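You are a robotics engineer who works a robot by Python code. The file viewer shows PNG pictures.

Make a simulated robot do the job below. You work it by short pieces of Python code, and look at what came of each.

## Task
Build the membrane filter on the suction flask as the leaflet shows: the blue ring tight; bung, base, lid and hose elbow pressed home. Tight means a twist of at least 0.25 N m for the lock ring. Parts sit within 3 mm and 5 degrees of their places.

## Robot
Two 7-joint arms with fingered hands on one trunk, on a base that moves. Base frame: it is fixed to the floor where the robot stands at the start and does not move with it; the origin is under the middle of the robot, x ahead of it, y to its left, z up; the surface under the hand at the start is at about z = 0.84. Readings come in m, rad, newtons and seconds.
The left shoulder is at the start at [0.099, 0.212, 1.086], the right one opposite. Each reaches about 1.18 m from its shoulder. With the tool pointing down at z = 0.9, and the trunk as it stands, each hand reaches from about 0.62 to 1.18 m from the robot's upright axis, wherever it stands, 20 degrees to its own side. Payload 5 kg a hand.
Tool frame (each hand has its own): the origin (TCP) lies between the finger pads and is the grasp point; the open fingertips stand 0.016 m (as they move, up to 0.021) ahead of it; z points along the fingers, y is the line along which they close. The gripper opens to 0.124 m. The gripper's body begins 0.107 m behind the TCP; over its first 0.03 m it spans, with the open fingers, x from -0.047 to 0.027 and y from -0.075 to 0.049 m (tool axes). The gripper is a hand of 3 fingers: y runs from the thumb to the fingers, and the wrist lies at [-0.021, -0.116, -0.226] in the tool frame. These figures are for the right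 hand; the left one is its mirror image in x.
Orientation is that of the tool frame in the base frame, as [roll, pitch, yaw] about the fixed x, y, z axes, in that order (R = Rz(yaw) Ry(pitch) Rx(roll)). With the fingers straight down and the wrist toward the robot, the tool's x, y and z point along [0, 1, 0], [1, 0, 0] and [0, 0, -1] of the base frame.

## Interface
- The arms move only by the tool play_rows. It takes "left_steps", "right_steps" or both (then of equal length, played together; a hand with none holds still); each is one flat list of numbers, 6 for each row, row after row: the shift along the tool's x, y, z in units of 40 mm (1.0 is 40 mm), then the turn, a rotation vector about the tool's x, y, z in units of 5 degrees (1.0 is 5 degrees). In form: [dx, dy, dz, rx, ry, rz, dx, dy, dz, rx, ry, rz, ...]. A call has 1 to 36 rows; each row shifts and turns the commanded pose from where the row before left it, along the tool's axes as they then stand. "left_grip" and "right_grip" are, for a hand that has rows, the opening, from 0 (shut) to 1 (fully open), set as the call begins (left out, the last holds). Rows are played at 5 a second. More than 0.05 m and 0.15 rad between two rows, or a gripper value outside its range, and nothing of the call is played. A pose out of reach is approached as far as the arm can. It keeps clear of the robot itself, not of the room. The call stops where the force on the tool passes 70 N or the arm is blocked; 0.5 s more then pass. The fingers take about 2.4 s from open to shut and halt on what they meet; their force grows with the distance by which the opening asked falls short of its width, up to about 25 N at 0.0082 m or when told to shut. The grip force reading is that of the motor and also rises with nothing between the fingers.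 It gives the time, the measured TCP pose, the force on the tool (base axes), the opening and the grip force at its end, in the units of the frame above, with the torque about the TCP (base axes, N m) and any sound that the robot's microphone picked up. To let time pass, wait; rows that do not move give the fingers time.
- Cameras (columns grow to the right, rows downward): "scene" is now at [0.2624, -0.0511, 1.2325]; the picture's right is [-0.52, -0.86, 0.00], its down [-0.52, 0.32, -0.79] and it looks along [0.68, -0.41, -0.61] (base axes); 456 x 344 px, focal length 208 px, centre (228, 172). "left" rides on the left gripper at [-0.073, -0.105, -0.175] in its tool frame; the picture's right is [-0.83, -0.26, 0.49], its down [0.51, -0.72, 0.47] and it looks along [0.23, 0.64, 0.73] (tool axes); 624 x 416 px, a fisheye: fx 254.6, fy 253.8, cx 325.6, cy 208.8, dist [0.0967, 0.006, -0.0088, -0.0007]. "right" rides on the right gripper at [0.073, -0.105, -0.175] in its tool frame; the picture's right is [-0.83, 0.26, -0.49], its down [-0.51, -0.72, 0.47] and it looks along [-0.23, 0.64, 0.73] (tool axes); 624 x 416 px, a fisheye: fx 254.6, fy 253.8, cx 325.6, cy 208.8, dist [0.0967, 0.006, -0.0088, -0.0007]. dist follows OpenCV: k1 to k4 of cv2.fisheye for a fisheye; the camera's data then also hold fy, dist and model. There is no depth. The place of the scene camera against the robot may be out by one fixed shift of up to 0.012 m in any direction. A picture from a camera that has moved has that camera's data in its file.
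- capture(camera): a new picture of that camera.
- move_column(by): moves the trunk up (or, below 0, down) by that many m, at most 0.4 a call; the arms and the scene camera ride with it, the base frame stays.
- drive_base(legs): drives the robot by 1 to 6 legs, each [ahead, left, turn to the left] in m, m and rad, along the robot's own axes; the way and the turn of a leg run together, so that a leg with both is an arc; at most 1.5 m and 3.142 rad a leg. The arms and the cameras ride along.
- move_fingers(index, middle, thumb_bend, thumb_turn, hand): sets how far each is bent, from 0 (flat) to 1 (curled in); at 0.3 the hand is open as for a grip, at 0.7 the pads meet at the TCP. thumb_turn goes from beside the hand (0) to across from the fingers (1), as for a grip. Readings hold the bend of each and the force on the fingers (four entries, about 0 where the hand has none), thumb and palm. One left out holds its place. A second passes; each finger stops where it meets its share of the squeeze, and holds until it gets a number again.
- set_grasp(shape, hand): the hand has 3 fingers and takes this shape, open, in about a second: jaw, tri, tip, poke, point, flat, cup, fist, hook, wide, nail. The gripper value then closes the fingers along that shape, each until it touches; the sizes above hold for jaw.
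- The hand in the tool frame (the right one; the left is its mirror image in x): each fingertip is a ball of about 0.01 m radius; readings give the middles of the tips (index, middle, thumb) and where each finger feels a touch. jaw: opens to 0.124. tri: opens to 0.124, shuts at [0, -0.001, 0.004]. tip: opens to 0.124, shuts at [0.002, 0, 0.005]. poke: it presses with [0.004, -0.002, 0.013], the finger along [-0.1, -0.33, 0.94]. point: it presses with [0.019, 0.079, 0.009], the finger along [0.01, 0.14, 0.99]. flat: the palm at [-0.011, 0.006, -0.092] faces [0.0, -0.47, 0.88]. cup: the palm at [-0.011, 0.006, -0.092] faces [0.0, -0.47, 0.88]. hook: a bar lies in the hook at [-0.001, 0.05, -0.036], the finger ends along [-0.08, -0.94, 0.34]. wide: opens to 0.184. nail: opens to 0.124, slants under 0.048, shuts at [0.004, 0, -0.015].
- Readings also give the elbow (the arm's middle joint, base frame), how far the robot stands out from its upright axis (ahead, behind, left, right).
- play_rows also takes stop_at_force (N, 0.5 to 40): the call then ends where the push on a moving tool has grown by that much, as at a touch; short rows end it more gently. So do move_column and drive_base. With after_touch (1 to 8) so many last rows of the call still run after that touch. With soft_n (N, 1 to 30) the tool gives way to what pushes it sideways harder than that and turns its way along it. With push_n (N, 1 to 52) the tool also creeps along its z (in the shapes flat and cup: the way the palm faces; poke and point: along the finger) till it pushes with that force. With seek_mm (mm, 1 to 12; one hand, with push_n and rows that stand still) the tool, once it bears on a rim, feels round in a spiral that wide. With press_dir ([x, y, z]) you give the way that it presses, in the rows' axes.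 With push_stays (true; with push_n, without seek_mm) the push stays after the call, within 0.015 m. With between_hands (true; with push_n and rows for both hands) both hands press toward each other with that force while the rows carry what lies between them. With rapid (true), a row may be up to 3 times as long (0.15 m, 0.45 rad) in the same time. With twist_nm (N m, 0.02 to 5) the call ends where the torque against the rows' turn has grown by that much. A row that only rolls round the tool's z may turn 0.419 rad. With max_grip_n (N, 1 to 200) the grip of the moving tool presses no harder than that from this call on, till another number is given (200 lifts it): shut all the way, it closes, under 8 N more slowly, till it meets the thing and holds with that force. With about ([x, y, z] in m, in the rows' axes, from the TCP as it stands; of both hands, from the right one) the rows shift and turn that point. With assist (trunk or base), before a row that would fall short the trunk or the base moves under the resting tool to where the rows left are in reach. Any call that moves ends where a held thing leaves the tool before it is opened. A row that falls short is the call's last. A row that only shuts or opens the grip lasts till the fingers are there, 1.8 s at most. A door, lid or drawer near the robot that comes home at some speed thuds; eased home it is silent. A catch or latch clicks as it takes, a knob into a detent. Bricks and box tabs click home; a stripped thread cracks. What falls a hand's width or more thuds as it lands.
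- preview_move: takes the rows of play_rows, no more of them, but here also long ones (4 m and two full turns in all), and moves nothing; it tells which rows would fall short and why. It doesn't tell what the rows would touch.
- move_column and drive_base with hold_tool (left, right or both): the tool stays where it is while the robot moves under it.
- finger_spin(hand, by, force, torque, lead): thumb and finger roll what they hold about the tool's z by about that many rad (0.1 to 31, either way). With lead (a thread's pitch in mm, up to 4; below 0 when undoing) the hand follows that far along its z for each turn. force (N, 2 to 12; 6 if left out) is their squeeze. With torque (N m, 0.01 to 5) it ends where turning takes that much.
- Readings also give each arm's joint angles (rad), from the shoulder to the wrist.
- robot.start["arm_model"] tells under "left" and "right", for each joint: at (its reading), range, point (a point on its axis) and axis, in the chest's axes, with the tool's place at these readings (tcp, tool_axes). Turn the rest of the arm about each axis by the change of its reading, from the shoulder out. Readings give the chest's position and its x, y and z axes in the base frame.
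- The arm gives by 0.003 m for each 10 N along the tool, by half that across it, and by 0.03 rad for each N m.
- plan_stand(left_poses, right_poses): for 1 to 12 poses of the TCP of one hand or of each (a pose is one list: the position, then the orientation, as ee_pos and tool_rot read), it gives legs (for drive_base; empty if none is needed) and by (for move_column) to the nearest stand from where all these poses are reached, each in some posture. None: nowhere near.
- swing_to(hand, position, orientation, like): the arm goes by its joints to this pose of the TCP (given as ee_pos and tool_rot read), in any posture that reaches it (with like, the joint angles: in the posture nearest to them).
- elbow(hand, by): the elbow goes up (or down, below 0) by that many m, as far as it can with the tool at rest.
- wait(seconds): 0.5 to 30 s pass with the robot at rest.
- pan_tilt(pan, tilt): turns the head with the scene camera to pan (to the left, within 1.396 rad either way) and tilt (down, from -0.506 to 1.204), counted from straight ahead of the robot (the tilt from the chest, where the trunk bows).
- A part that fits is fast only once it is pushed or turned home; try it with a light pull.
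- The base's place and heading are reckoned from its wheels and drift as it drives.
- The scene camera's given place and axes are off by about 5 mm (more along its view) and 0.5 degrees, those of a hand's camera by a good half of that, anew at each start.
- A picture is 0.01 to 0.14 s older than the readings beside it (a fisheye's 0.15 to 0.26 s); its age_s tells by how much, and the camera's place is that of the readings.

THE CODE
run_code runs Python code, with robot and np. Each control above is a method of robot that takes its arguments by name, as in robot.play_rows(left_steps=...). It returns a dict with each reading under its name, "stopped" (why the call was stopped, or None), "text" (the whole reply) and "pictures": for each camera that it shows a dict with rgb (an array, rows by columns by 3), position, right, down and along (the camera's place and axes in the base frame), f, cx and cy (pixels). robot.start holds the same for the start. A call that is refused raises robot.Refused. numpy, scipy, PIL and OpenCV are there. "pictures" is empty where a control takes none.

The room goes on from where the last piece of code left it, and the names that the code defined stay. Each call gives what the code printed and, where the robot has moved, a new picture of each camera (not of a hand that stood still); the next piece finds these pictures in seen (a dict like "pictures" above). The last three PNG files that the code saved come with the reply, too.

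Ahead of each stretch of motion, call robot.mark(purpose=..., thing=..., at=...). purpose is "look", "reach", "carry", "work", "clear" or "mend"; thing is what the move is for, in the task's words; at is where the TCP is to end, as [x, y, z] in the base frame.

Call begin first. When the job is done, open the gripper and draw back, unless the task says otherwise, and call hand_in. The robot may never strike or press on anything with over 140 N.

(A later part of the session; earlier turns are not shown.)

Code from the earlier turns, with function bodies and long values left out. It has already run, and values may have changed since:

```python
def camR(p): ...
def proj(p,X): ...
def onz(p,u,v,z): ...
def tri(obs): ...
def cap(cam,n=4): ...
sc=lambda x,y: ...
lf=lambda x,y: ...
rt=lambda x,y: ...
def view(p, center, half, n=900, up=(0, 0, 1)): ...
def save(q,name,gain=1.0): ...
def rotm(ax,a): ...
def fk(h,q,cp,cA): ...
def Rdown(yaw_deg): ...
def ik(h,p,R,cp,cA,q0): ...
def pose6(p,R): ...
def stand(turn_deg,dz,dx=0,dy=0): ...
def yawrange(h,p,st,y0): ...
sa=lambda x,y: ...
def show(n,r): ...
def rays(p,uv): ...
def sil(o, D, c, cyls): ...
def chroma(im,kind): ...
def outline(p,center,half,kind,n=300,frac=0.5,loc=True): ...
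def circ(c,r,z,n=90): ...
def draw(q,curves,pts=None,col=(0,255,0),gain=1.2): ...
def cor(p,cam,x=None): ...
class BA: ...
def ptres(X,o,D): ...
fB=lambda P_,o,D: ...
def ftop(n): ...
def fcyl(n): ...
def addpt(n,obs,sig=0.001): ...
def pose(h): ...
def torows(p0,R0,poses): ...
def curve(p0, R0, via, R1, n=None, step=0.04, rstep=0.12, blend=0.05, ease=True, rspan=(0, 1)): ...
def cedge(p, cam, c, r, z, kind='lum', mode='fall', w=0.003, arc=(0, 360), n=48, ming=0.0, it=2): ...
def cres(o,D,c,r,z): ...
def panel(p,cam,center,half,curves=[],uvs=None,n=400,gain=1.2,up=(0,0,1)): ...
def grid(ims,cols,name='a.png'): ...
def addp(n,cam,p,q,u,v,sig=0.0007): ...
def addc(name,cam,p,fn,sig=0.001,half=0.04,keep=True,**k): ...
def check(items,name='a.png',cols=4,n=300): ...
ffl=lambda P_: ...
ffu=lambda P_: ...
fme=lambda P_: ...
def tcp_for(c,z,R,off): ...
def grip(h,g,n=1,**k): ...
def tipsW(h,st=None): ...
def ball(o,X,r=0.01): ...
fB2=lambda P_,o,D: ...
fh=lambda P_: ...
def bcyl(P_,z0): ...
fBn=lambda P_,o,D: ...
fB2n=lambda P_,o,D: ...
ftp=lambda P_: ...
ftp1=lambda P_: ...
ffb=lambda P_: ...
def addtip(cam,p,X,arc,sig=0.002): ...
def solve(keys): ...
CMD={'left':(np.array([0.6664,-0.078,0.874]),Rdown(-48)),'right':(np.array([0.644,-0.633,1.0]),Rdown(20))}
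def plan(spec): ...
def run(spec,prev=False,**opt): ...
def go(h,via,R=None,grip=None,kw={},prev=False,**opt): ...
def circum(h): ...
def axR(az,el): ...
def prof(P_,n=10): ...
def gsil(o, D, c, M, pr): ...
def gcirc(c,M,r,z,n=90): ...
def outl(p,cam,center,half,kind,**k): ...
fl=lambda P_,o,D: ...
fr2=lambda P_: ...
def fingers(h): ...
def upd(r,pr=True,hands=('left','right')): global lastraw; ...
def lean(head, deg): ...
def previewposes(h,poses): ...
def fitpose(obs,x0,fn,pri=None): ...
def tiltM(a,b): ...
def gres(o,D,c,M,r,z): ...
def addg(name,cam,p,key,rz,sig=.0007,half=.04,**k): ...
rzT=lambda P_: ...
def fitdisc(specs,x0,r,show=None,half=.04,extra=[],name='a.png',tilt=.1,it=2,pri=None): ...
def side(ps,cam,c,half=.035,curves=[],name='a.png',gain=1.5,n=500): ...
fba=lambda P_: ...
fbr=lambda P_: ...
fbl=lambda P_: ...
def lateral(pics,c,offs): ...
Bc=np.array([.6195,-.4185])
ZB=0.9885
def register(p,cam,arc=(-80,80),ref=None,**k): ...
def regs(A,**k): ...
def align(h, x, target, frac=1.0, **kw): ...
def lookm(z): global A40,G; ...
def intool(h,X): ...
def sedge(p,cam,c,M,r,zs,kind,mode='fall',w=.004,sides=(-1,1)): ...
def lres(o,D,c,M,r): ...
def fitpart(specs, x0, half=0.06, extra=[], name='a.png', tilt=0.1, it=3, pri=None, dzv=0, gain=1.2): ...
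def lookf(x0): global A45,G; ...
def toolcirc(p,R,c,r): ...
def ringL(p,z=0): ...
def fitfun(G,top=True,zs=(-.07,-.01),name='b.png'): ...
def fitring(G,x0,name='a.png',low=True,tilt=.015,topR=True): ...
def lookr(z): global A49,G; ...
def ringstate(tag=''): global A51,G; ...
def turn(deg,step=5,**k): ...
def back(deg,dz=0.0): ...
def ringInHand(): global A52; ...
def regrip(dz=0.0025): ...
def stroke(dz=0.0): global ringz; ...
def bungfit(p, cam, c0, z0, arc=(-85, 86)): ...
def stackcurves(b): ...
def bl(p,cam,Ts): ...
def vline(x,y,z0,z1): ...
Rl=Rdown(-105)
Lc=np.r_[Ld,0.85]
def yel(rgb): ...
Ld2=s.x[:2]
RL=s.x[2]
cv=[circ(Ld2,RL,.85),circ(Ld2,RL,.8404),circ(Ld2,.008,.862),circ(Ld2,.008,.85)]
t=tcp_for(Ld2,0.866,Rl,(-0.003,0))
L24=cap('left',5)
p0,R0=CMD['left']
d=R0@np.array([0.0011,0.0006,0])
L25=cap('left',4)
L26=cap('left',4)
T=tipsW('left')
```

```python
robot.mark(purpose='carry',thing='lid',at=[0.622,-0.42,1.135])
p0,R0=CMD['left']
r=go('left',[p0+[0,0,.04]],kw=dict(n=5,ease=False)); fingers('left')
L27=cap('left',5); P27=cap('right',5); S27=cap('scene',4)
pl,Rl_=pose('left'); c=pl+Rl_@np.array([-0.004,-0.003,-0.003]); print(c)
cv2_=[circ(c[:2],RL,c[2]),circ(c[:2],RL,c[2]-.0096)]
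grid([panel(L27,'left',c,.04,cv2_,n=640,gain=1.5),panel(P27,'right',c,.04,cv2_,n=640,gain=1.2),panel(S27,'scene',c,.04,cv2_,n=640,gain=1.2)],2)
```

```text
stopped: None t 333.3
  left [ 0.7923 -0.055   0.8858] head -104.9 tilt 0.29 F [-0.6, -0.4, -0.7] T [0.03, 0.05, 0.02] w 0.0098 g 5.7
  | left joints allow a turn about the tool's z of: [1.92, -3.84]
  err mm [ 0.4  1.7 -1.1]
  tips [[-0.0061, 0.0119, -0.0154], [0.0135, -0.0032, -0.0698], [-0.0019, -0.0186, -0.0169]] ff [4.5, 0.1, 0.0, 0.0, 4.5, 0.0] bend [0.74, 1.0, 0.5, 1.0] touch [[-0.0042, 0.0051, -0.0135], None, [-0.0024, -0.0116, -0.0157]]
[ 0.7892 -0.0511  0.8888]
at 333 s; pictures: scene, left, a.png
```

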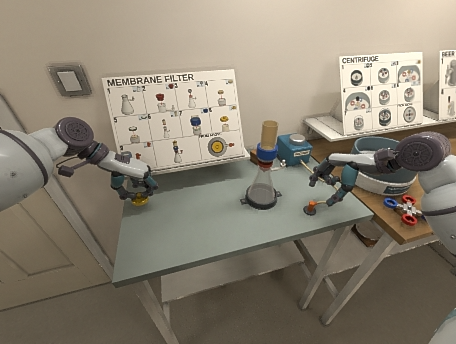

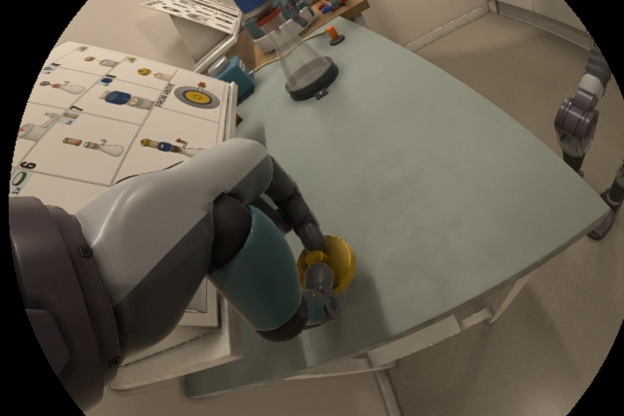

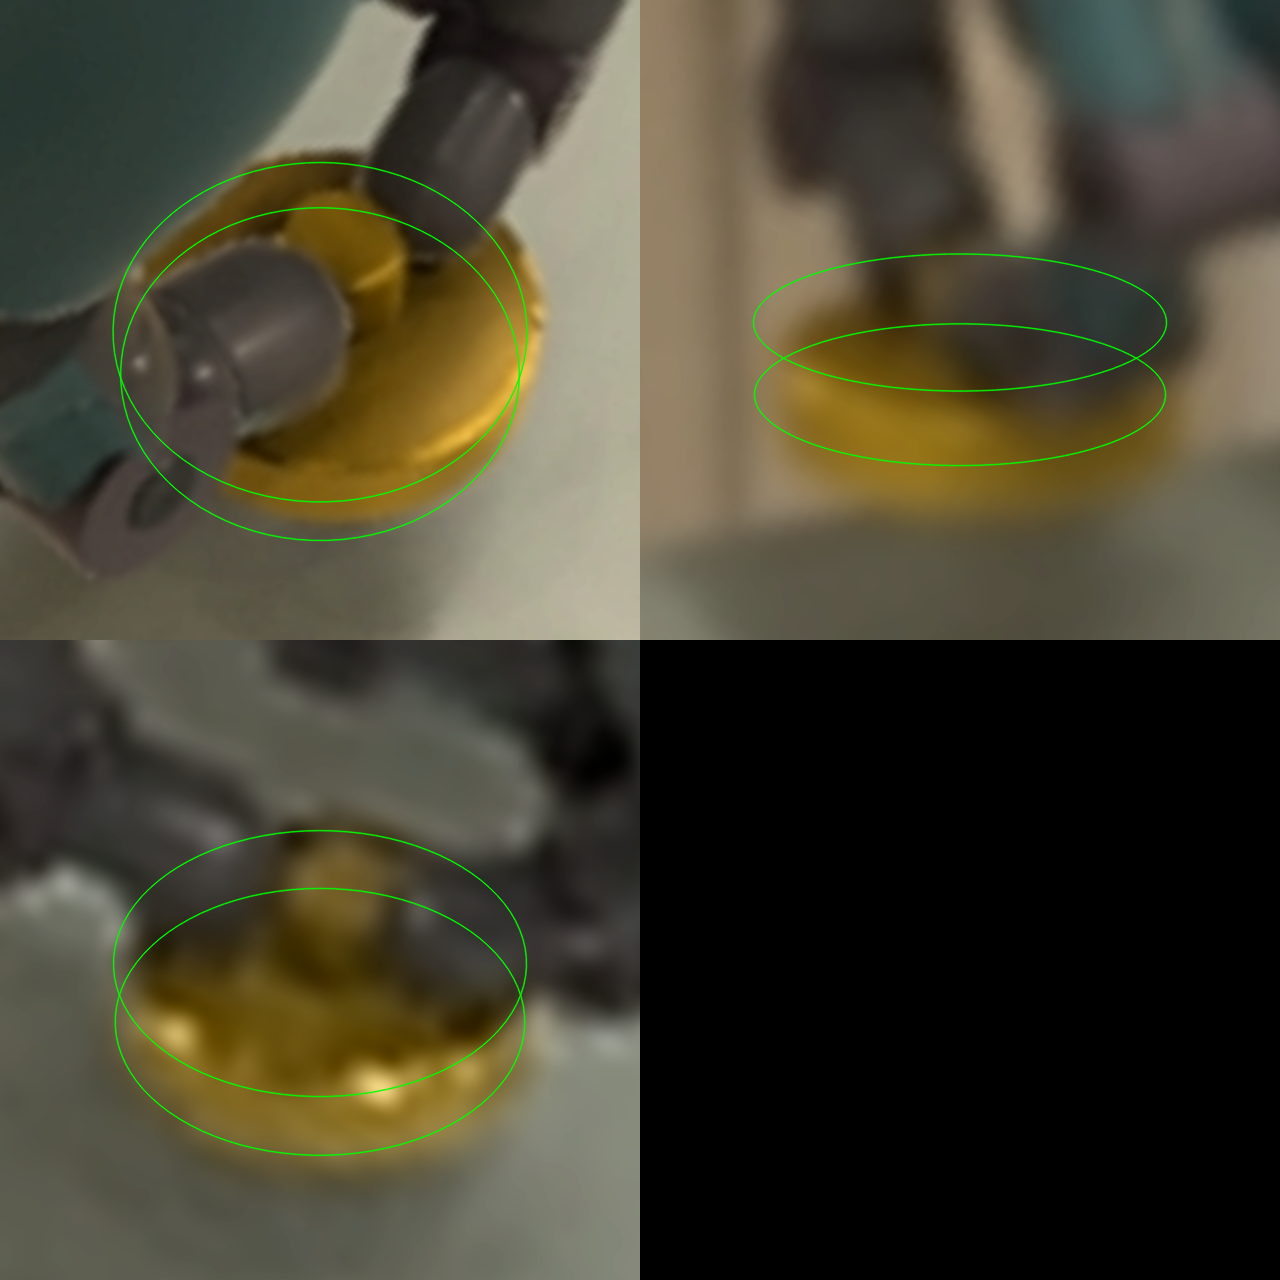

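```python
Rl2=Rdown(-130); th=tcp_for((0.6195,-0.418),1.160,Rl2,(-0.004,-0.002)); print(th)
p0,R0=CMD['left']
via=[p0+np.array([-0.025,-0.01,0.13]),np.array([0.67,-0.30,1.19]),th+[0,0,.02],th]
go('left',via,Rl2,prev=True,kw=dict(step=.035,rspan=(.25,.9)))
r=go('left',via,Rl2,kw=dict(step=.035,rspan=(.25,.9))); fingers('left')
L28=cap('left',5); S28=cap('scene',6); P28=cap('right',4)
pl,Rl_=pose('left'); c=pl+Rl_@np.array([-0.004,-0.002,-0.003]); print(c)
Fc=np.array([0.6195,-0.418])
cv2_=[circ(c[:2],RL,c[2]),circ(c[:2],RL,c[2]-.0096),circ(Fc,.02175,1.12),circ(Fc,.03,1.05)]
grid([panel(L28,'left',np.r_[Fc,1.125],.06,cv2_,n=700,gain=1.4),panel(L28,'left',np.r_[Fc,1.125],.06,[],n=700,gain=1.4),panel(S28,'scene',np.r_[Fc,1.11],.08,cv2_,n=700,gain=1.1),panel(S28,'scene',np.r_[Fc,1.11],.08,[],n=700,gain=1.1)],2)
```

```text
[ 0.6213 -0.4221  1.16  ]
19 rows: every row is in reach
left fingertips at the last pose, as now bent (base frame): [[0.608, -0.428, 1.172], [0.632, -0.429, 1.227], [0.631, -0.407, 1.174]]
stopped: None t 337.6
  left [ 0.6195 -0.4243  1.1584] head -129.9 tilt 0.56 F [0.0, -0.4, 0.3] T [-0.02, 0.0, 0.01] w 0.0097 g 2.7
  | left joints allow a turn about the tool's z of: [0.175, -1.571]
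  err mm [-1.8 -2.2 -1.6]
  tips [[-0.0065, 0.0127, -0.0143], [0.0127, -0.0044, -0.0643], [-0.0028, -0.0196, -0.0164]] ff [3.0, 0.1, 0.1, 0.1, 3.2, 0.1] bend [0.74, 0.98, 0.5, 1.0] touch [[-0.0044, 0.0052, -0.0139], None, [-0.0027, -0.0114, -0.0152]]
[ 0.6177 -0.4202  1.1614]
at 338 s; pictures: scene, left, a.png
```

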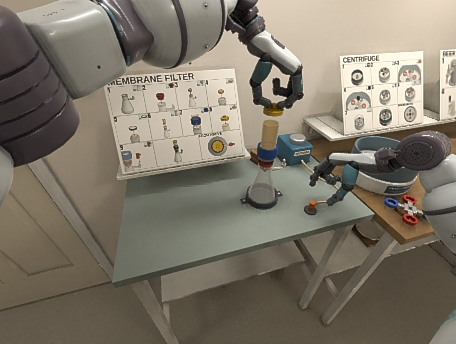

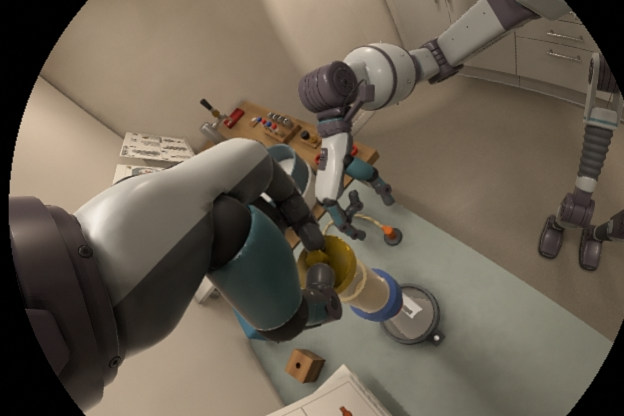

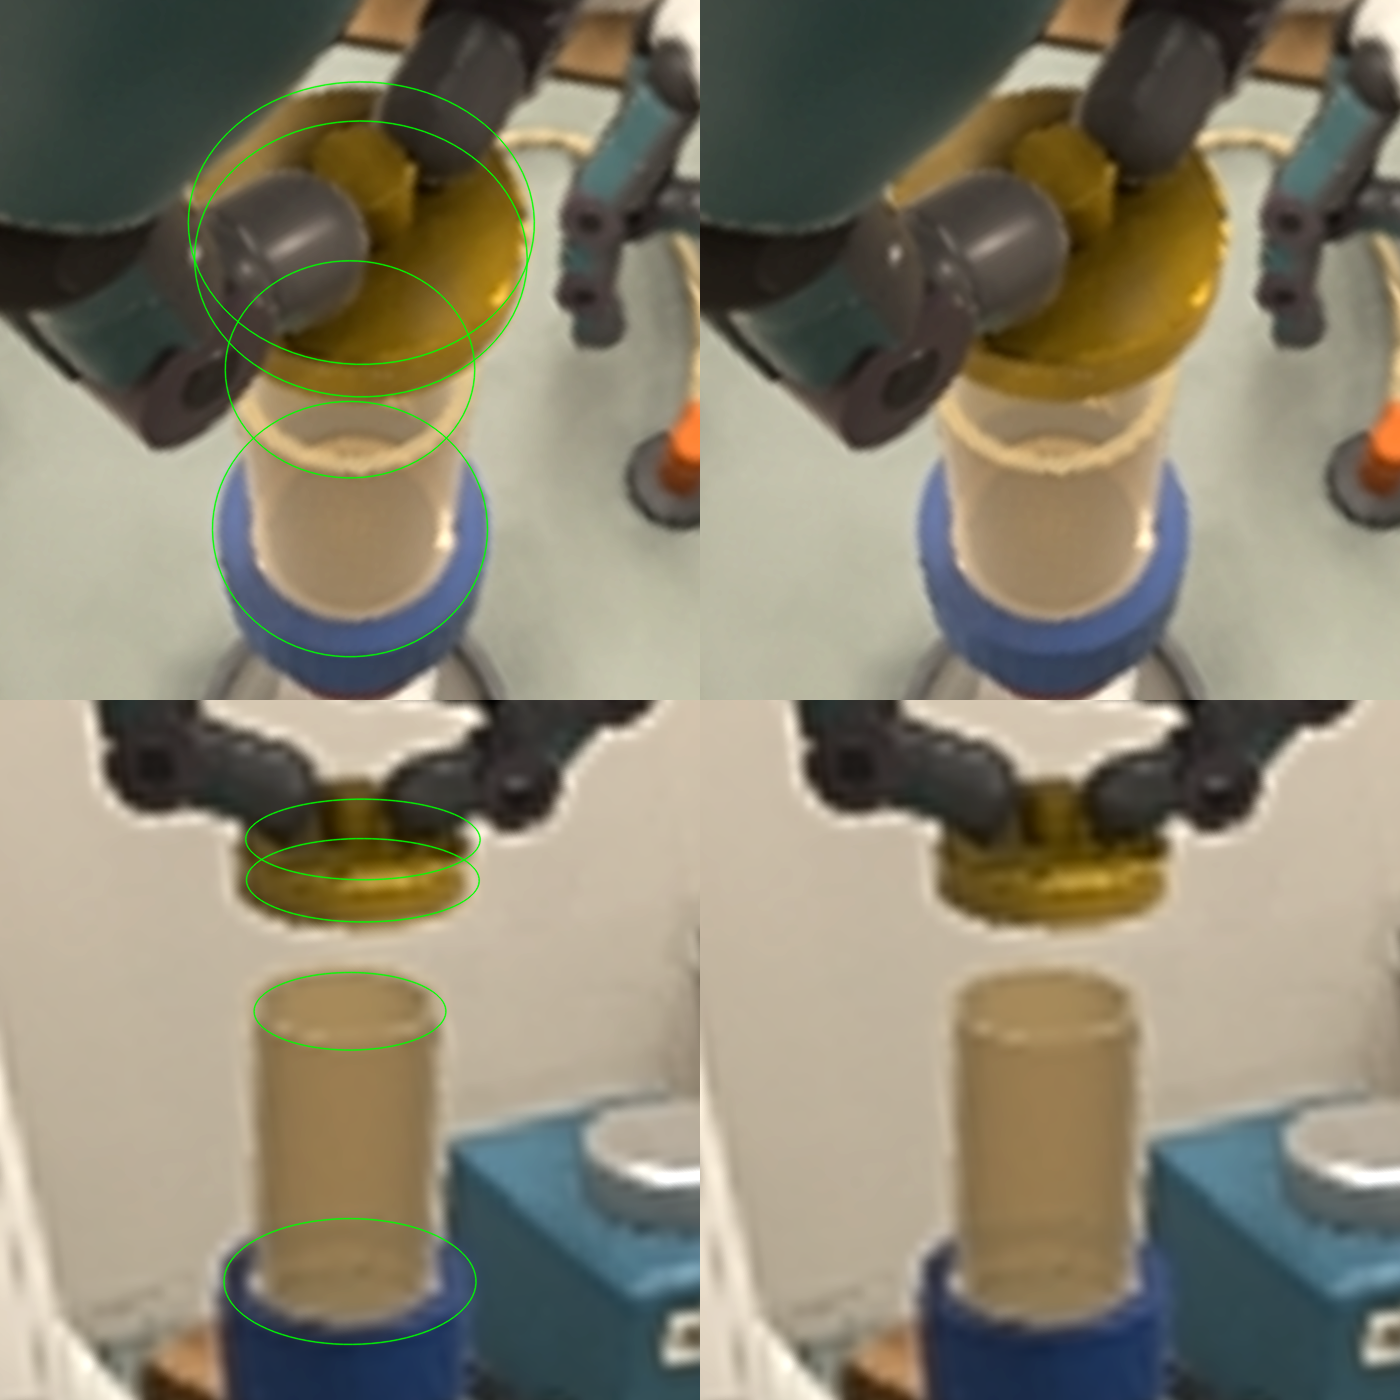

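```python
p0,R0=CMD['left']
r=go('left',[p0+[0.0002,0.0012,-.026]],kw=dict(step=.007)); fingers('left')
L29=cap('left',5); S29=cap('scene',8)
pl,Rl_=pose('left'); c=pl+Rl_@np.array([-0.004,-0.002,-0.003]); print(c)
cv2_=[circ(c[:2],RL,c[2]),circ(c[:2],RL,c[2]-.0096),circ(Fc,.02175,1.12),circ(Fc,.03,1.05)]
grid([panel(L29,'left',np.r_[Fc,1.11],.05,cv2_,n=700,gain=1.4),panel(L29,'left',np.r_[Fc,1.11],.05,[],n=700,gain=1.4),panel(S29,'scene',np.r_[Fc,1.12],.05,cv2_,n=700,gain=1.1),panel(S29,'scene',np.r_[Fc,1.12],.05,[],n=700,gain=1.1)],2)
```

```text
stopped: None t 339.3
  left [ 0.6192 -0.4208  1.1299] head -129.9 tilt 0.56 F [0.1, 0.5, 0.0] T [0.02, 0.02, 0.02] w 0.0097 g 3.9
  | left joints allow a turn about the tool's z of: [0.349, -1.571]
  (cmd resynced)
  tips [[-0.0065, 0.0127, -0.0143], [0.0127, -0.0044, -0.0643], [-0.0028, -0.0196, -0.0164]] ff [3.0, 0.1, 0.1, 0.1, 3.1, 0.0] bend [0.74, 0.97, 0.5, 1.0] touch [[-0.0047, 0.0045, -0.0135], None, [-0.0031, -0.011, -0.015]]
[ 0.6174 -0.4167  1.1329]
at 339 s; pictures: scene, left, a.png
```

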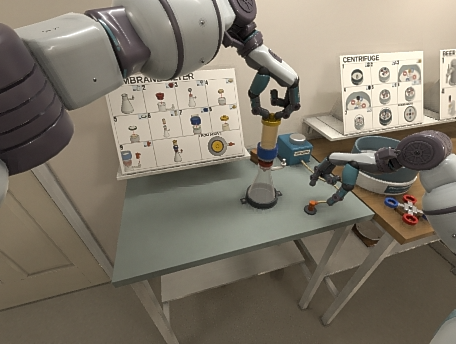

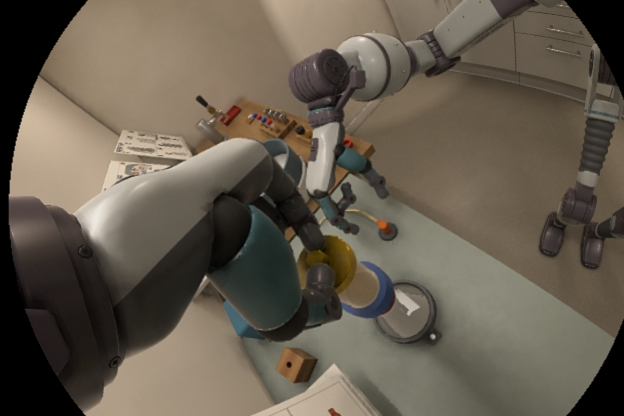

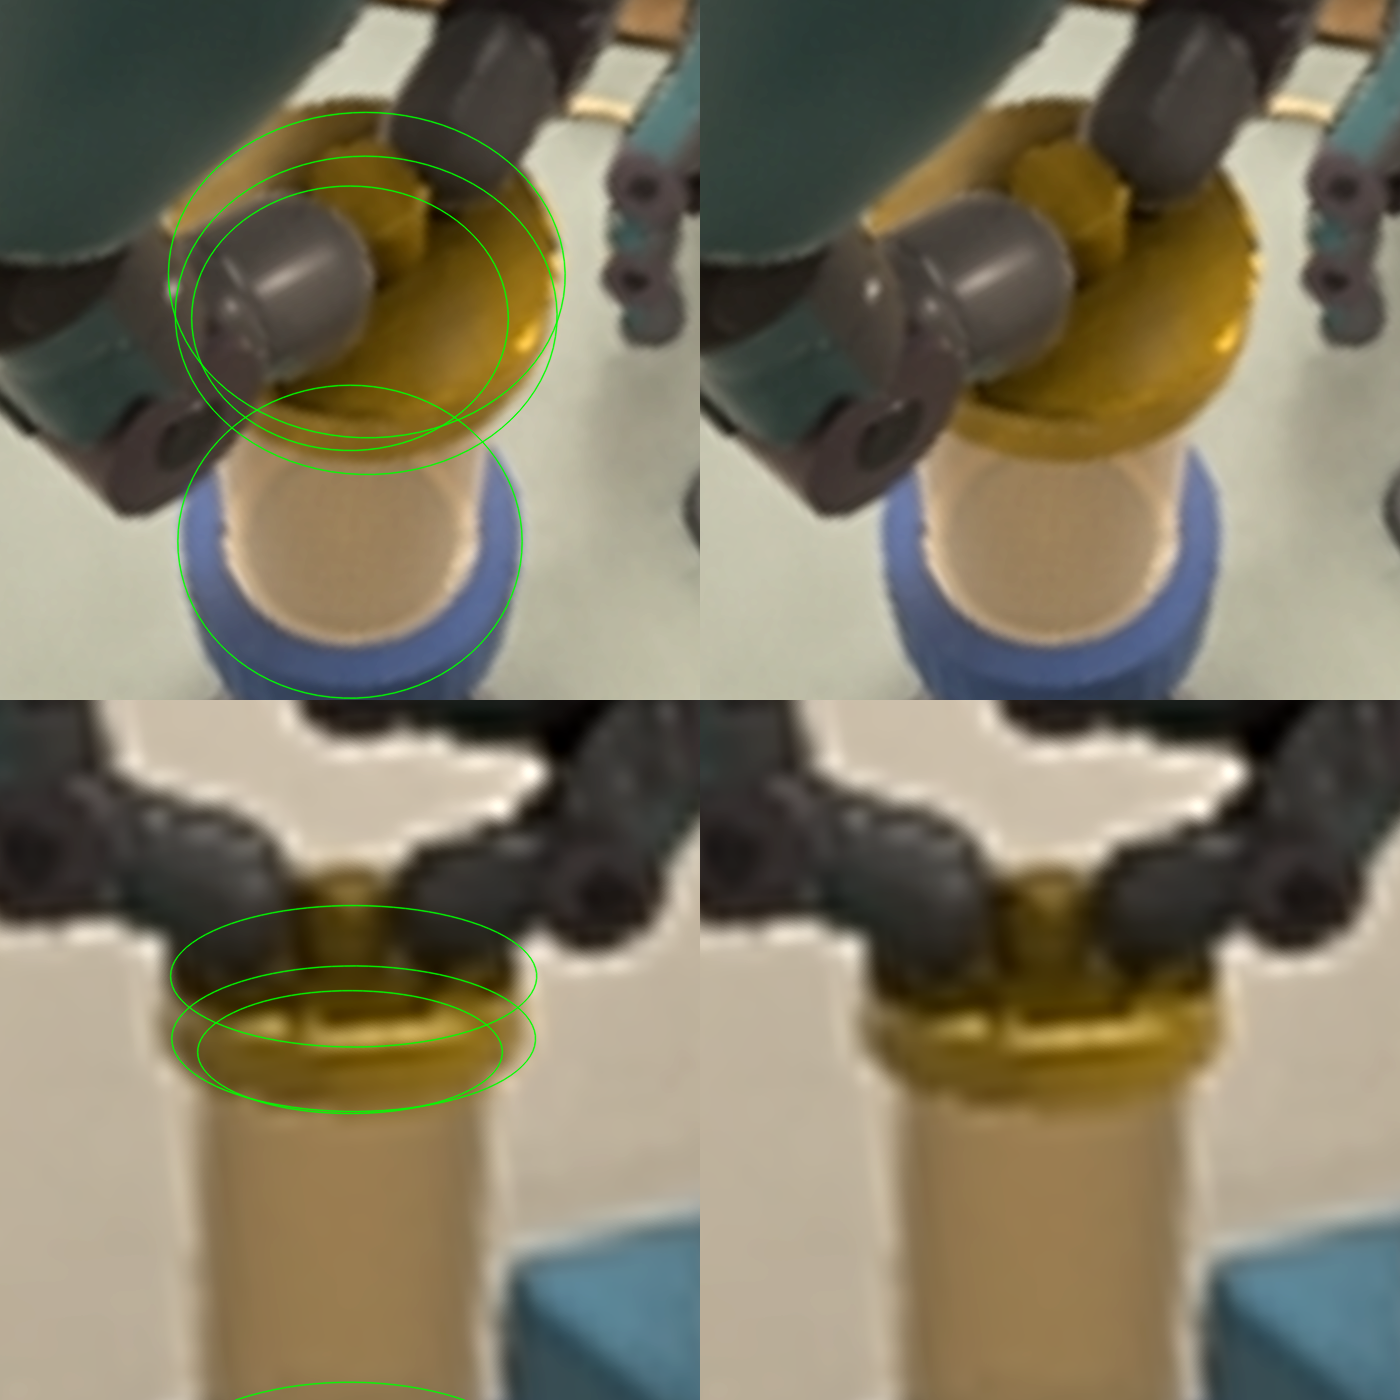

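```python
p0,R0=CMD['left']; d=np.array([0.0011,-0.0016,0])
rows=list(R0.T@d/.04)+[0,0,0]+[0]*6+(list(R0.T@np.array([0,0,-.0015])/.04)+[0,0,0])*9
r=upd(robot.play_rows(left_steps=rows,stop_at_force=3),hands=('left',)); CMD['left']=pose('left'); fingers('left'); print(r.get('heard'))
L30=cap('left',5); S30=cap('scene',8)
grid([panel(L29,'left',np.r_[Fc,1.11],.05,[],n=700,gain=1.4),panel(L30,'left',np.r_[Fc,1.11],.05,[],n=700,gain=1.4),panel(S29,'scene',np.r_[Fc,1.12],.05,[],n=700,gain=1.1),panel(S30,'scene',np.r_[Fc,1.12],.05,[],n=700,gain=1.1)],2)
```

```text
stopped: stopped in row 11 (left hand): the force on the tool changed by as much as was asked; the commanded pose now lies on the row's line, as far along as the tool got t 342.0
  left [ 0.6213 -0.4226  1.1228] head -129.9 tilt 0.50 F [0.4, 0.5, -0.1] T [0.02, -0.01, -0.03] w 0.0099 g 3.9
  | left joints allow a turn about the tool's z of: [0.175, -1.571] | stopped in row 11 (left hand): the force on the tool changed by as much as was asked; the commanded pose now lies on the row's line, as far along as the tool got
  tips [[-0.0063, 0.0127, -0.0146], [0.0129, -0.004, -0.066], [-0.0028, -0.0196, -0.0164]] ff [4.1, 0.1, 0.1, 0.0, 3.8, 0.0] bend [0.74, 0.98, 0.5, 1.0] touch [[-0.0036, 0.0052, -0.0116], None, [-0.0032, -0.011, -0.0163]]
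None
at 342 s; pictures: scene, left, a.png
```

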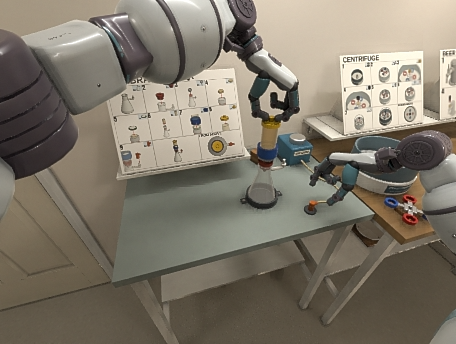

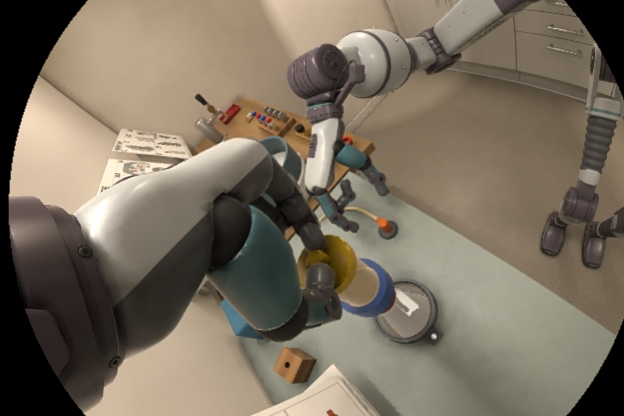

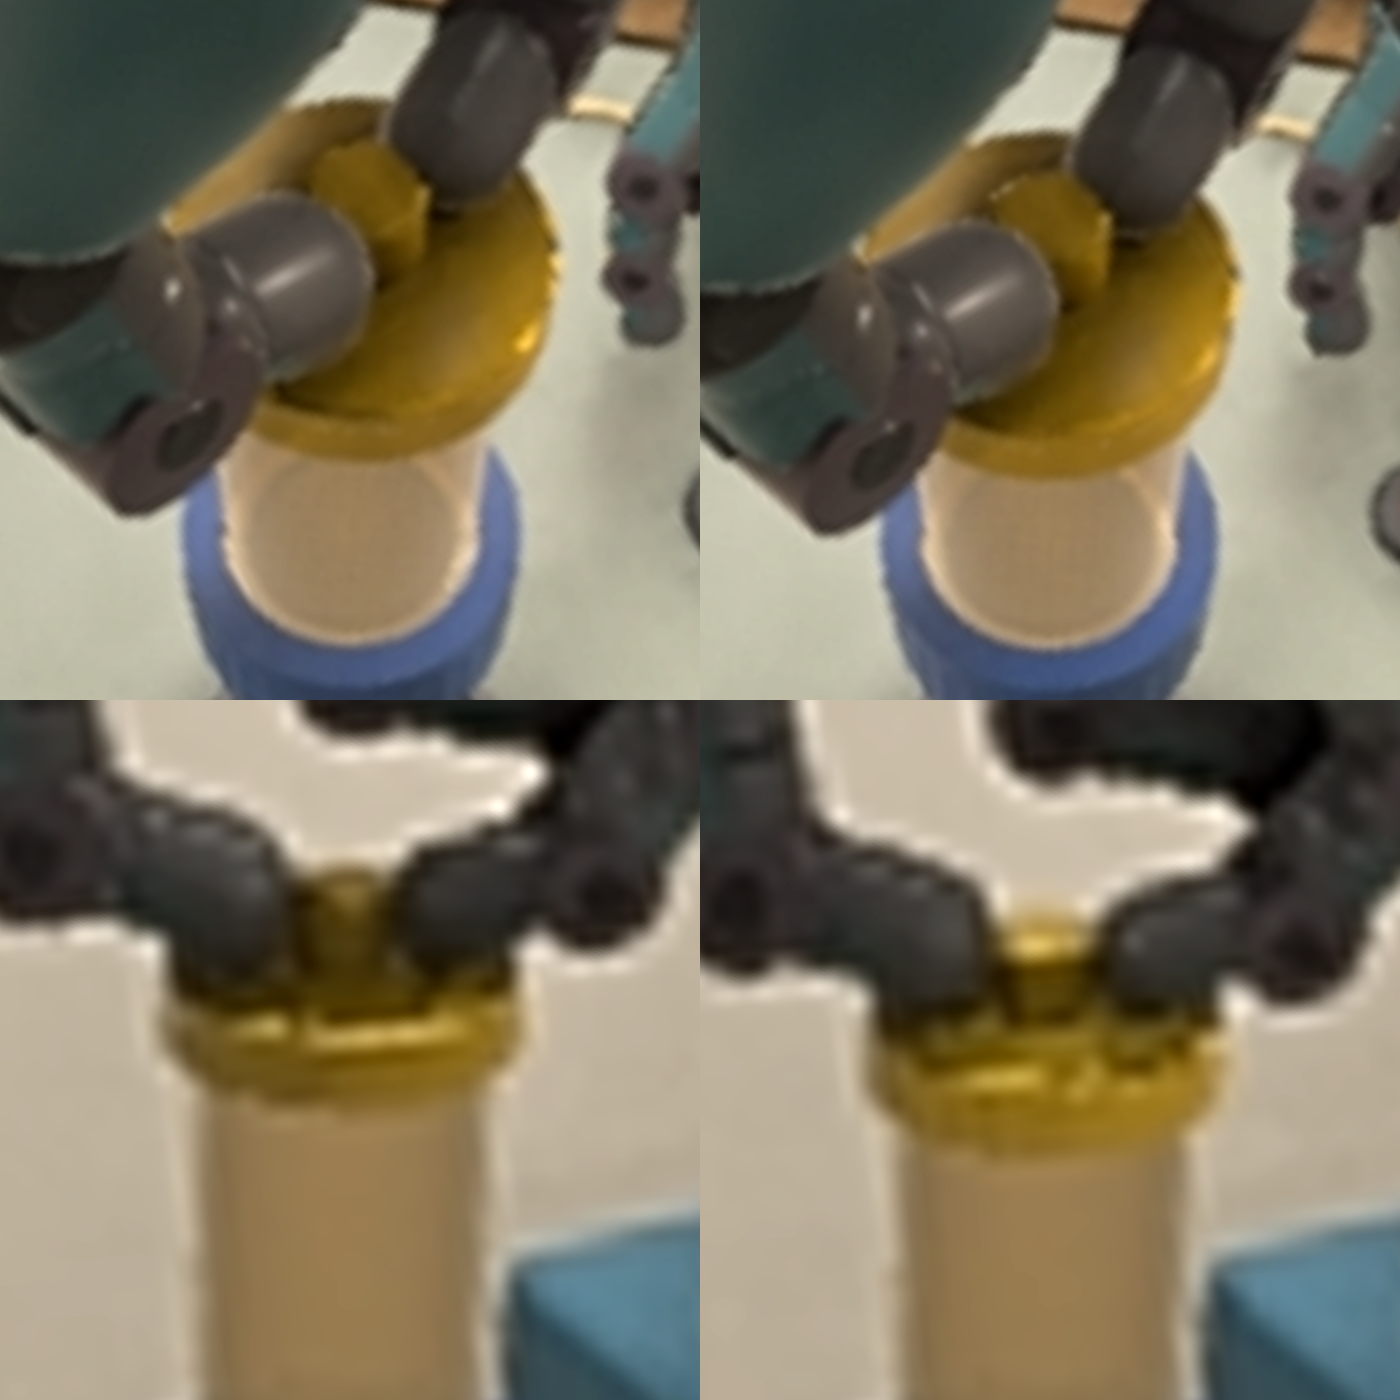

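```python
robot.mark(purpose='work',thing='lid (press home)',at=[0.6213,-0.4226,1.120])
p0,R0=CMD['left']
r=go('left',[p0+[0,0,-.012]],kw=dict(n=8,ease=False),stop_at_force=15); fingers('left'); print('heard',r.get('heard'))
L31=cap('left',5); S31=cap('scene',8)
grid([panel(L31,'left',np.r_[Fc,1.11],.05,[],n=700,gain=1.4),panel(S31,'scene',np.r_[Fc,1.12],.05,[],n=700,gain=1.1)],2)
```

```text
stopped: stopped in row 8 (left hand): the force on the tool changed by as much as was asked; the commanded pose now lies on the row's line, as far along as the tool got t 344.1
  left [ 0.6201 -0.4232  1.1214] head -129.9 tilt 0.35 F [-0.7, 0.7, 2.4] T [-0.01, 0.08, -0.01] w 0.01 g 6.1
  | left joints allow a turn about the tool's z of: [0.175, -1.571] | heard: snap | stopped in row 8 (left hand): the force on the tool changed by as much as was asked; the commanded pose now lies on the row's line, as far along as the tool got
  (cmd resynced)
  tips [[-0.0063, 0.0127, -0.0146], [0.0131, -0.0031, -0.0703], [-0.0012, -0.0197, -0.0169]] ff [9.0, 0.0, 0.0, 0.0, 5.3, 0.0] bend [0.75, 1.0, 0.5, 1.0] touch [[-0.0051, 0.0049, -0.0085], None, [-0.0025, -0.0113, -0.0172]]
heard snap
at 344 s; pictures: scene, a.png
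```

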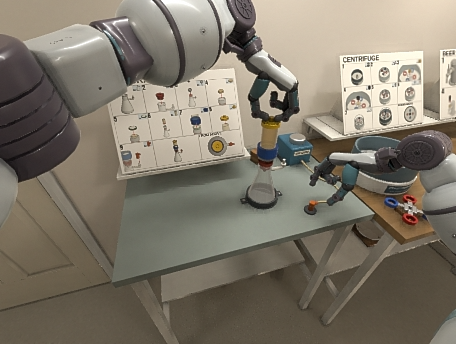

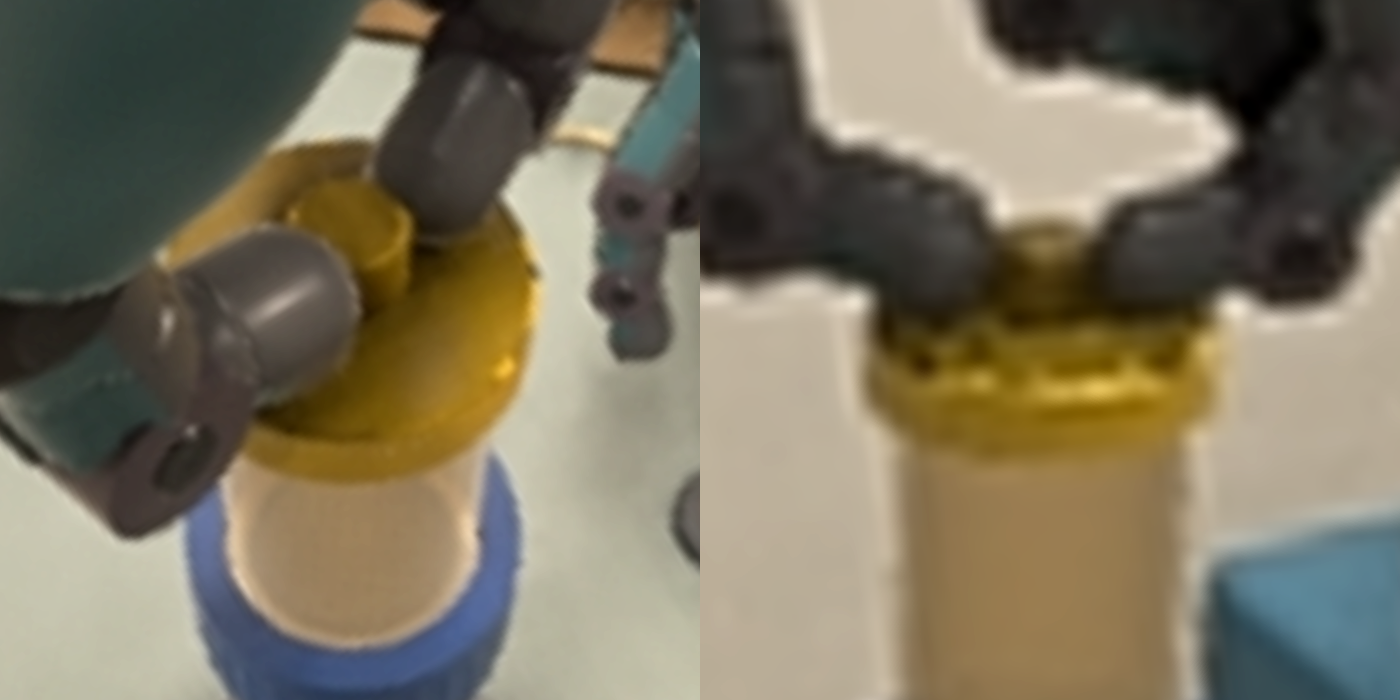

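```python
robot.mark(purpose='work',thing='lid (check with a light pull)',at=[0.6201,-0.4232,1.123])
r=upd(robot.play_rows(left_steps=[0,0,-0.0012/.04,0,0,0]*3+[0]*18),hands=('left',)); print('heard',r.get('heard'), r.get('left_mean force')); fingers('left')
S32=cap('scene',8); L32=cap('left',4)
grid([panel(S31,'scene',np.r_[Fc,1.12],.05,[],n=600,gain=1.1),panel(S32,'scene',np.r_[Fc,1.12],.05,[],n=600,gain=1.1)],2)
```

```text
stopped: None t 345.4
  left [ 0.6208 -0.4231  1.1208] head -129.9 tilt 0.32 F [-0.3, 0.2, -2.0] T [-0.04, 0.02, 0.03] w 0.0091 g 6.2
  | left joints allow a turn about the tool's z of: [0.175, -1.571]
heard None [-0.94, -0.07, -2.01]
  tips [[-0.0059, 0.0116, -0.0136], [0.0131, -0.0031, -0.0703], [-0.0012, -0.0197, -0.0169]] ff [5.8, 0.0, 0.1, 0.0, 4.1, 0.0] bend [0.74, 1.0, 0.5, 1.0] touch [[-0.0037, 0.0053, -0.01], None, [-0.0011, -0.0105, -0.0159]]
at 345 s; pictures: scene, a.png
```

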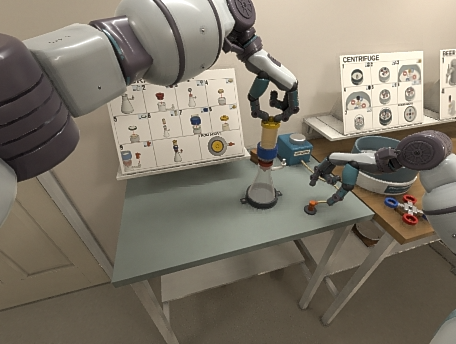

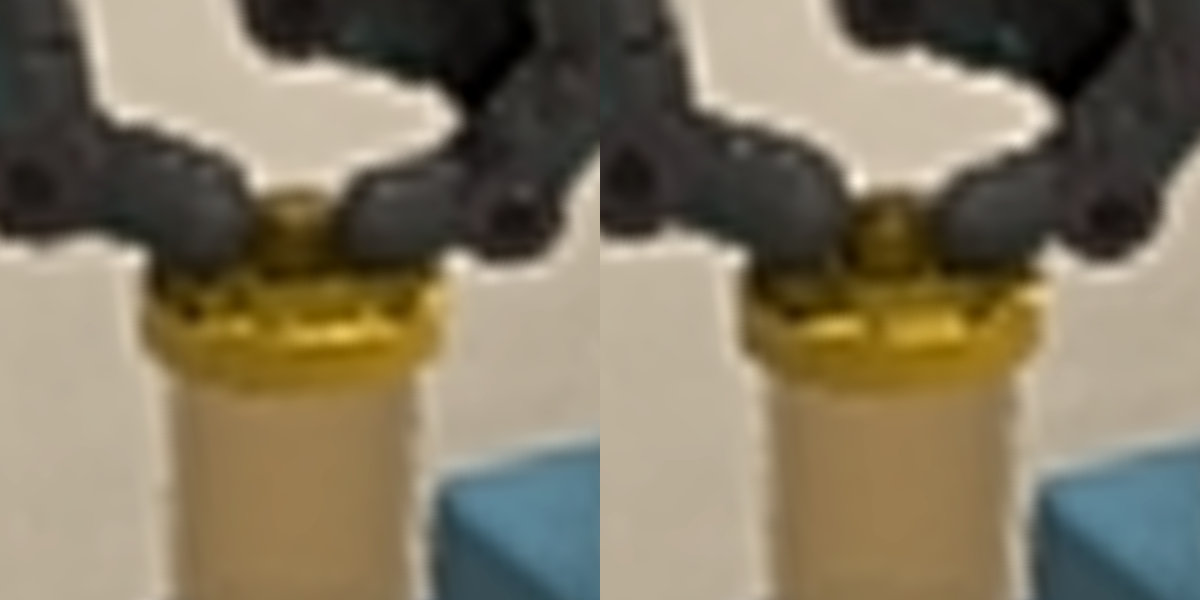

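```python
robot.mark(purpose='work',thing='lid (rest on it to steady the flask)',at=[0.6208,-0.4231,1.1205])
r=upd(robot.play_rows(left_steps=[0,0,0.0019/.04,0,0,0]*2)); CMD['left']=pose('left')
P33=cap('right',6); L33=cap('left',6); S33=cap('scene',8)
E2=np.array([0.4895,-0.517]); Np=np.array([0.603,-0.481])
ce=[circ(E2,.009,.879),circ(E2,.009,.846)]; cn=[circ(Np,.0042,.9845),circ(Np,.0075,.968),circ(Np,.0075,.96)]
grid([panel(P33,'right',np.r_[E2,.865],.035,ce,n=460,gain=1.3),panel(L33,'left',np.r_[E2,.865],.035,ce,n=460,gain=1.3),panel(S33,'scene',np.r_[E2,.865],.035,ce,n=460,gain=1.1),
      panel(P33,'right',np.r_[Np,.97],.035,cn,n=460,gain=1.1),panel(L33,'left',np.r_[Np,.97],.035,cn,n=460,gain=1.1),panel(S33,'scene',np.r_[Np,.97],.035,cn,n=460,gain=1.0)],3)
grid([panel(S33,'scene',np.array([0.62,-0.6,0.85]),.25,[],n=700,gain=1.2),panel(P33,'right',np.array([0.6,-0.6,0.85]),.3,[],n=700,gain=1.2)],2,'b.png')
print(pose('right')[0],CMD['right'][0],tipsW('right').round(4))
```

```text
stopped: None t 346.1
  left [ 0.62   -0.4228  1.1208] head -130.0 tilt 0.50 F [0.1, -0.7, 4.9] T [-0.04, 0.09, -0.01] w 0.0098 g 5.8
  right [ 0.4851 -0.5381  0.9211] head -14.8 tilt 25.04 F [-0.1, 0.4, -1.0] T [-0.01, 0.0, 0.01] w 0.0655 g 0.0
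  | left joints allow a turn about the tool's z of: [0.349, -1.571]
[ 0.4851 -0.5381  0.9211] [ 0.4835 -0.5395  0.9218] [[ 0.5261 -0.5463  0.9161]
 [ 0.4728 -0.5719  0.9675]
 [ 0.4436 -0.526   0.9171]]
at 346 s; pictures: scene, a.png, b.png
```

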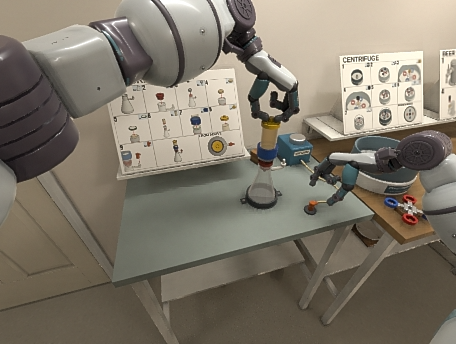

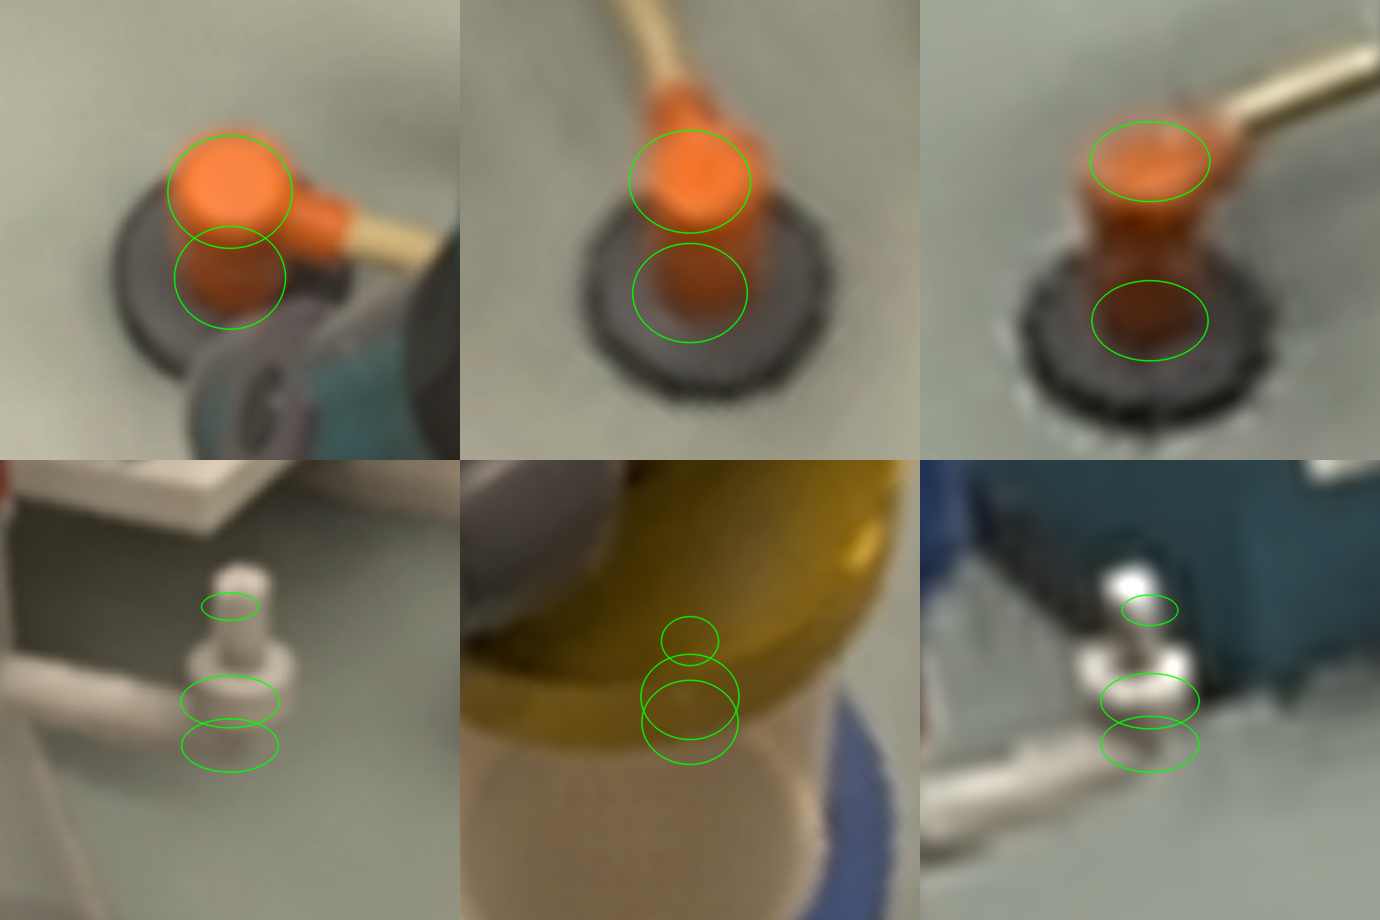

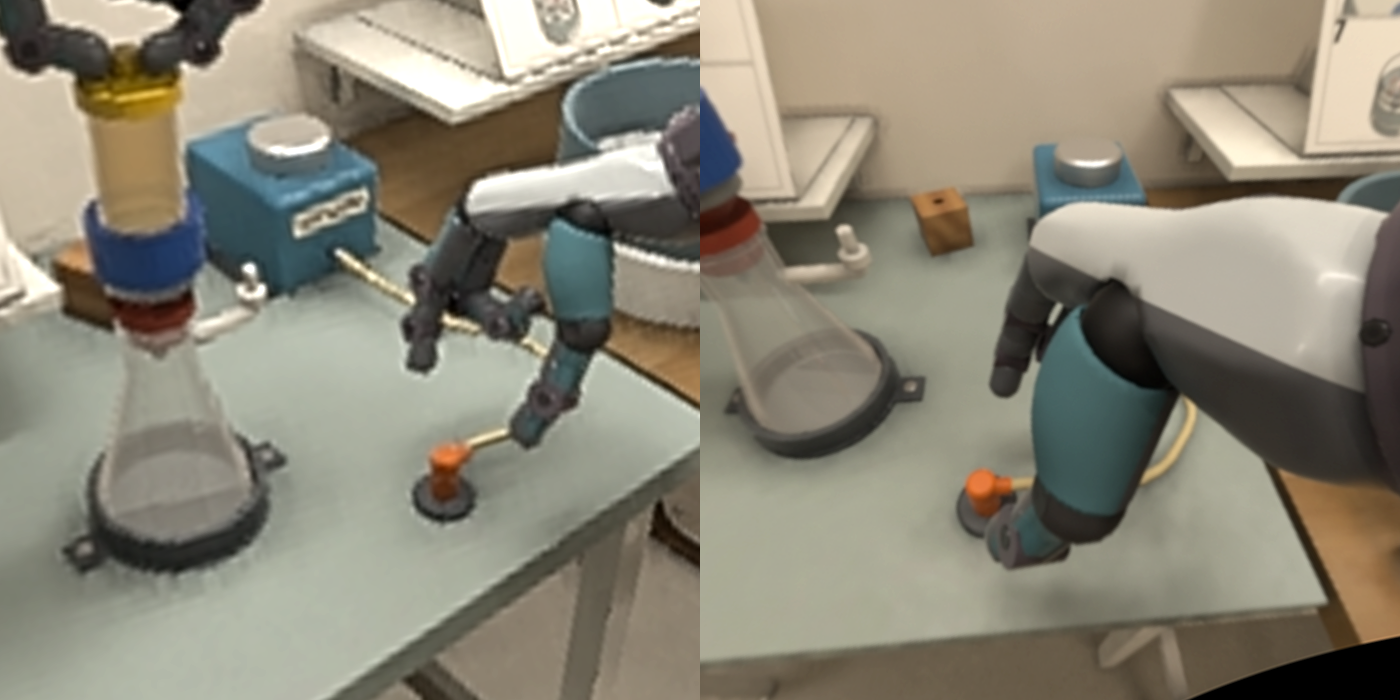

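```python
def vray(p,cam,center,half,n,uv):
    q=view(cor(p,cam),np.array(center),half,n,(0,0,1)); return q['position'],rays(q,np.array([uv],float))[0]
def tri2(rs):
    A=sum(np.eye(3)-np.outer(d,d)/(d@d) for o,d in rs); b=sum((np.eye(3)-np.outer(d,d)/(d@d))@o for o,d in rs); X=np.linalg.solve(A,b)
    return X,[round(float(np.linalg.norm(np.cross(X-o,d/np.linalg.norm(d))))*1e3,1) for o,d in rs]
def atz(r,z): o,d=r; return o+d*(z-o[2])/d[2]
cN=np.r_[Np,.97]; cE=np.r_[E2,.865]
Nt,e=tri2([vray(P33,'right',cN,.035,460,(241,118)),vray(S33,'scene',cN,.035,460,(210,123))]); print('nipple top',Nt.round(4),e)
Nc,e=tri2([vray(P33,'right',cN,.035,460,(241,207)),vray(S33,'scene',cN,.035,460,(215,207))]); print('collar top',Nc.round(4),e)
Et,e=tri2([vray(P33,'right',cE,.035,460,(231,183)),vray(L33,'left',cE,.035,460,(247,176)),vray(S33,'scene',cE,.035,460,(223,163))]); print('elbow top',Et.round(4),e)
Es,e=tri2([vray(P33,'right',cE,.035,460,(345,226)),vray(L33,'left',cE,.035,460,(215,95)),vray(S33,'scene',cE,.035,460,(312,128))]); print('spigot end',Es.round(4),e)
for nm,p,cam,a,b,c in (('R',P33,'right',(231,183),(345,226),(437,253)),('L',L33,'left',(247,176),(215,95),(175,0)),('S',S33,'scene',(223,163),(312,128),(458,55))):
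    A_=atz(vray(p,cam,cE,.035,460,a),Et[2]); B_=atz(vray(p,cam,cE,.035,460,b),Es[2]); C_=atz(vray(p,cam,cE,.035,460,c),Es[2])
    print(nm,A_.round(4),'dir',np.degrees(np.arctan2(*(B_-A_)[1::-1])).round(1),np.degrees(np.arctan2(*(C_-B_)[1::-1])).round(1),np.linalg.norm((B_-A_)[:2]).round(4))
# flask axis in the same two pictures
bR=bungfit(P33,'right',Bc,ZB); bS=bungfit(S33,'scene',Bc,ZB); 
oR=cor(P33,'right')['position']; oS=cor(S33,'scene')['position']
Fa,e=tri2([(oR,bR-oR),(oS,bS-oS)]); print('bung edge centre',Fa.round(4),e)
print('side arm dir',np.degrees(np.arctan2(*(Nc-Fa)[1::-1])).round(1),np.linalg.norm((Nc-Fa)[:2]).round(4))
```

```text
nipple top [ 0.6076 -0.4819  0.9869] [0.0, 0.0]
collar top [ 0.6068 -0.4821  0.9719] [0.0, 0.0]
elbow top [ 0.4889 -0.5158  0.8808] [1.7, 1.5, 1.2]
spigot end [ 0.4838 -0.5327  0.8772] [1.9, 1.3, 1.0]
R [ 0.4899 -0.5172  0.8808] dir -104.9 -105.3 0.0173
L [ 0.4874 -0.5154  0.8808] dir -106.0 -102.5 0.0174
S [ 0.4892 -0.5144  0.8808] dir -109.5 -114.2 0.018
right reg mm [-1.1  0.1 -2.1] rms 0.3 35
scene reg mm [-1.8 -1.1 -0.9] rms 0.35 35
bung edge centre [ 0.6219 -0.4179  0.9895] [0.5, 0.5]
side arm dir -103.2 0.066
at 346 s; pictures: none, as the robot has not moved
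```

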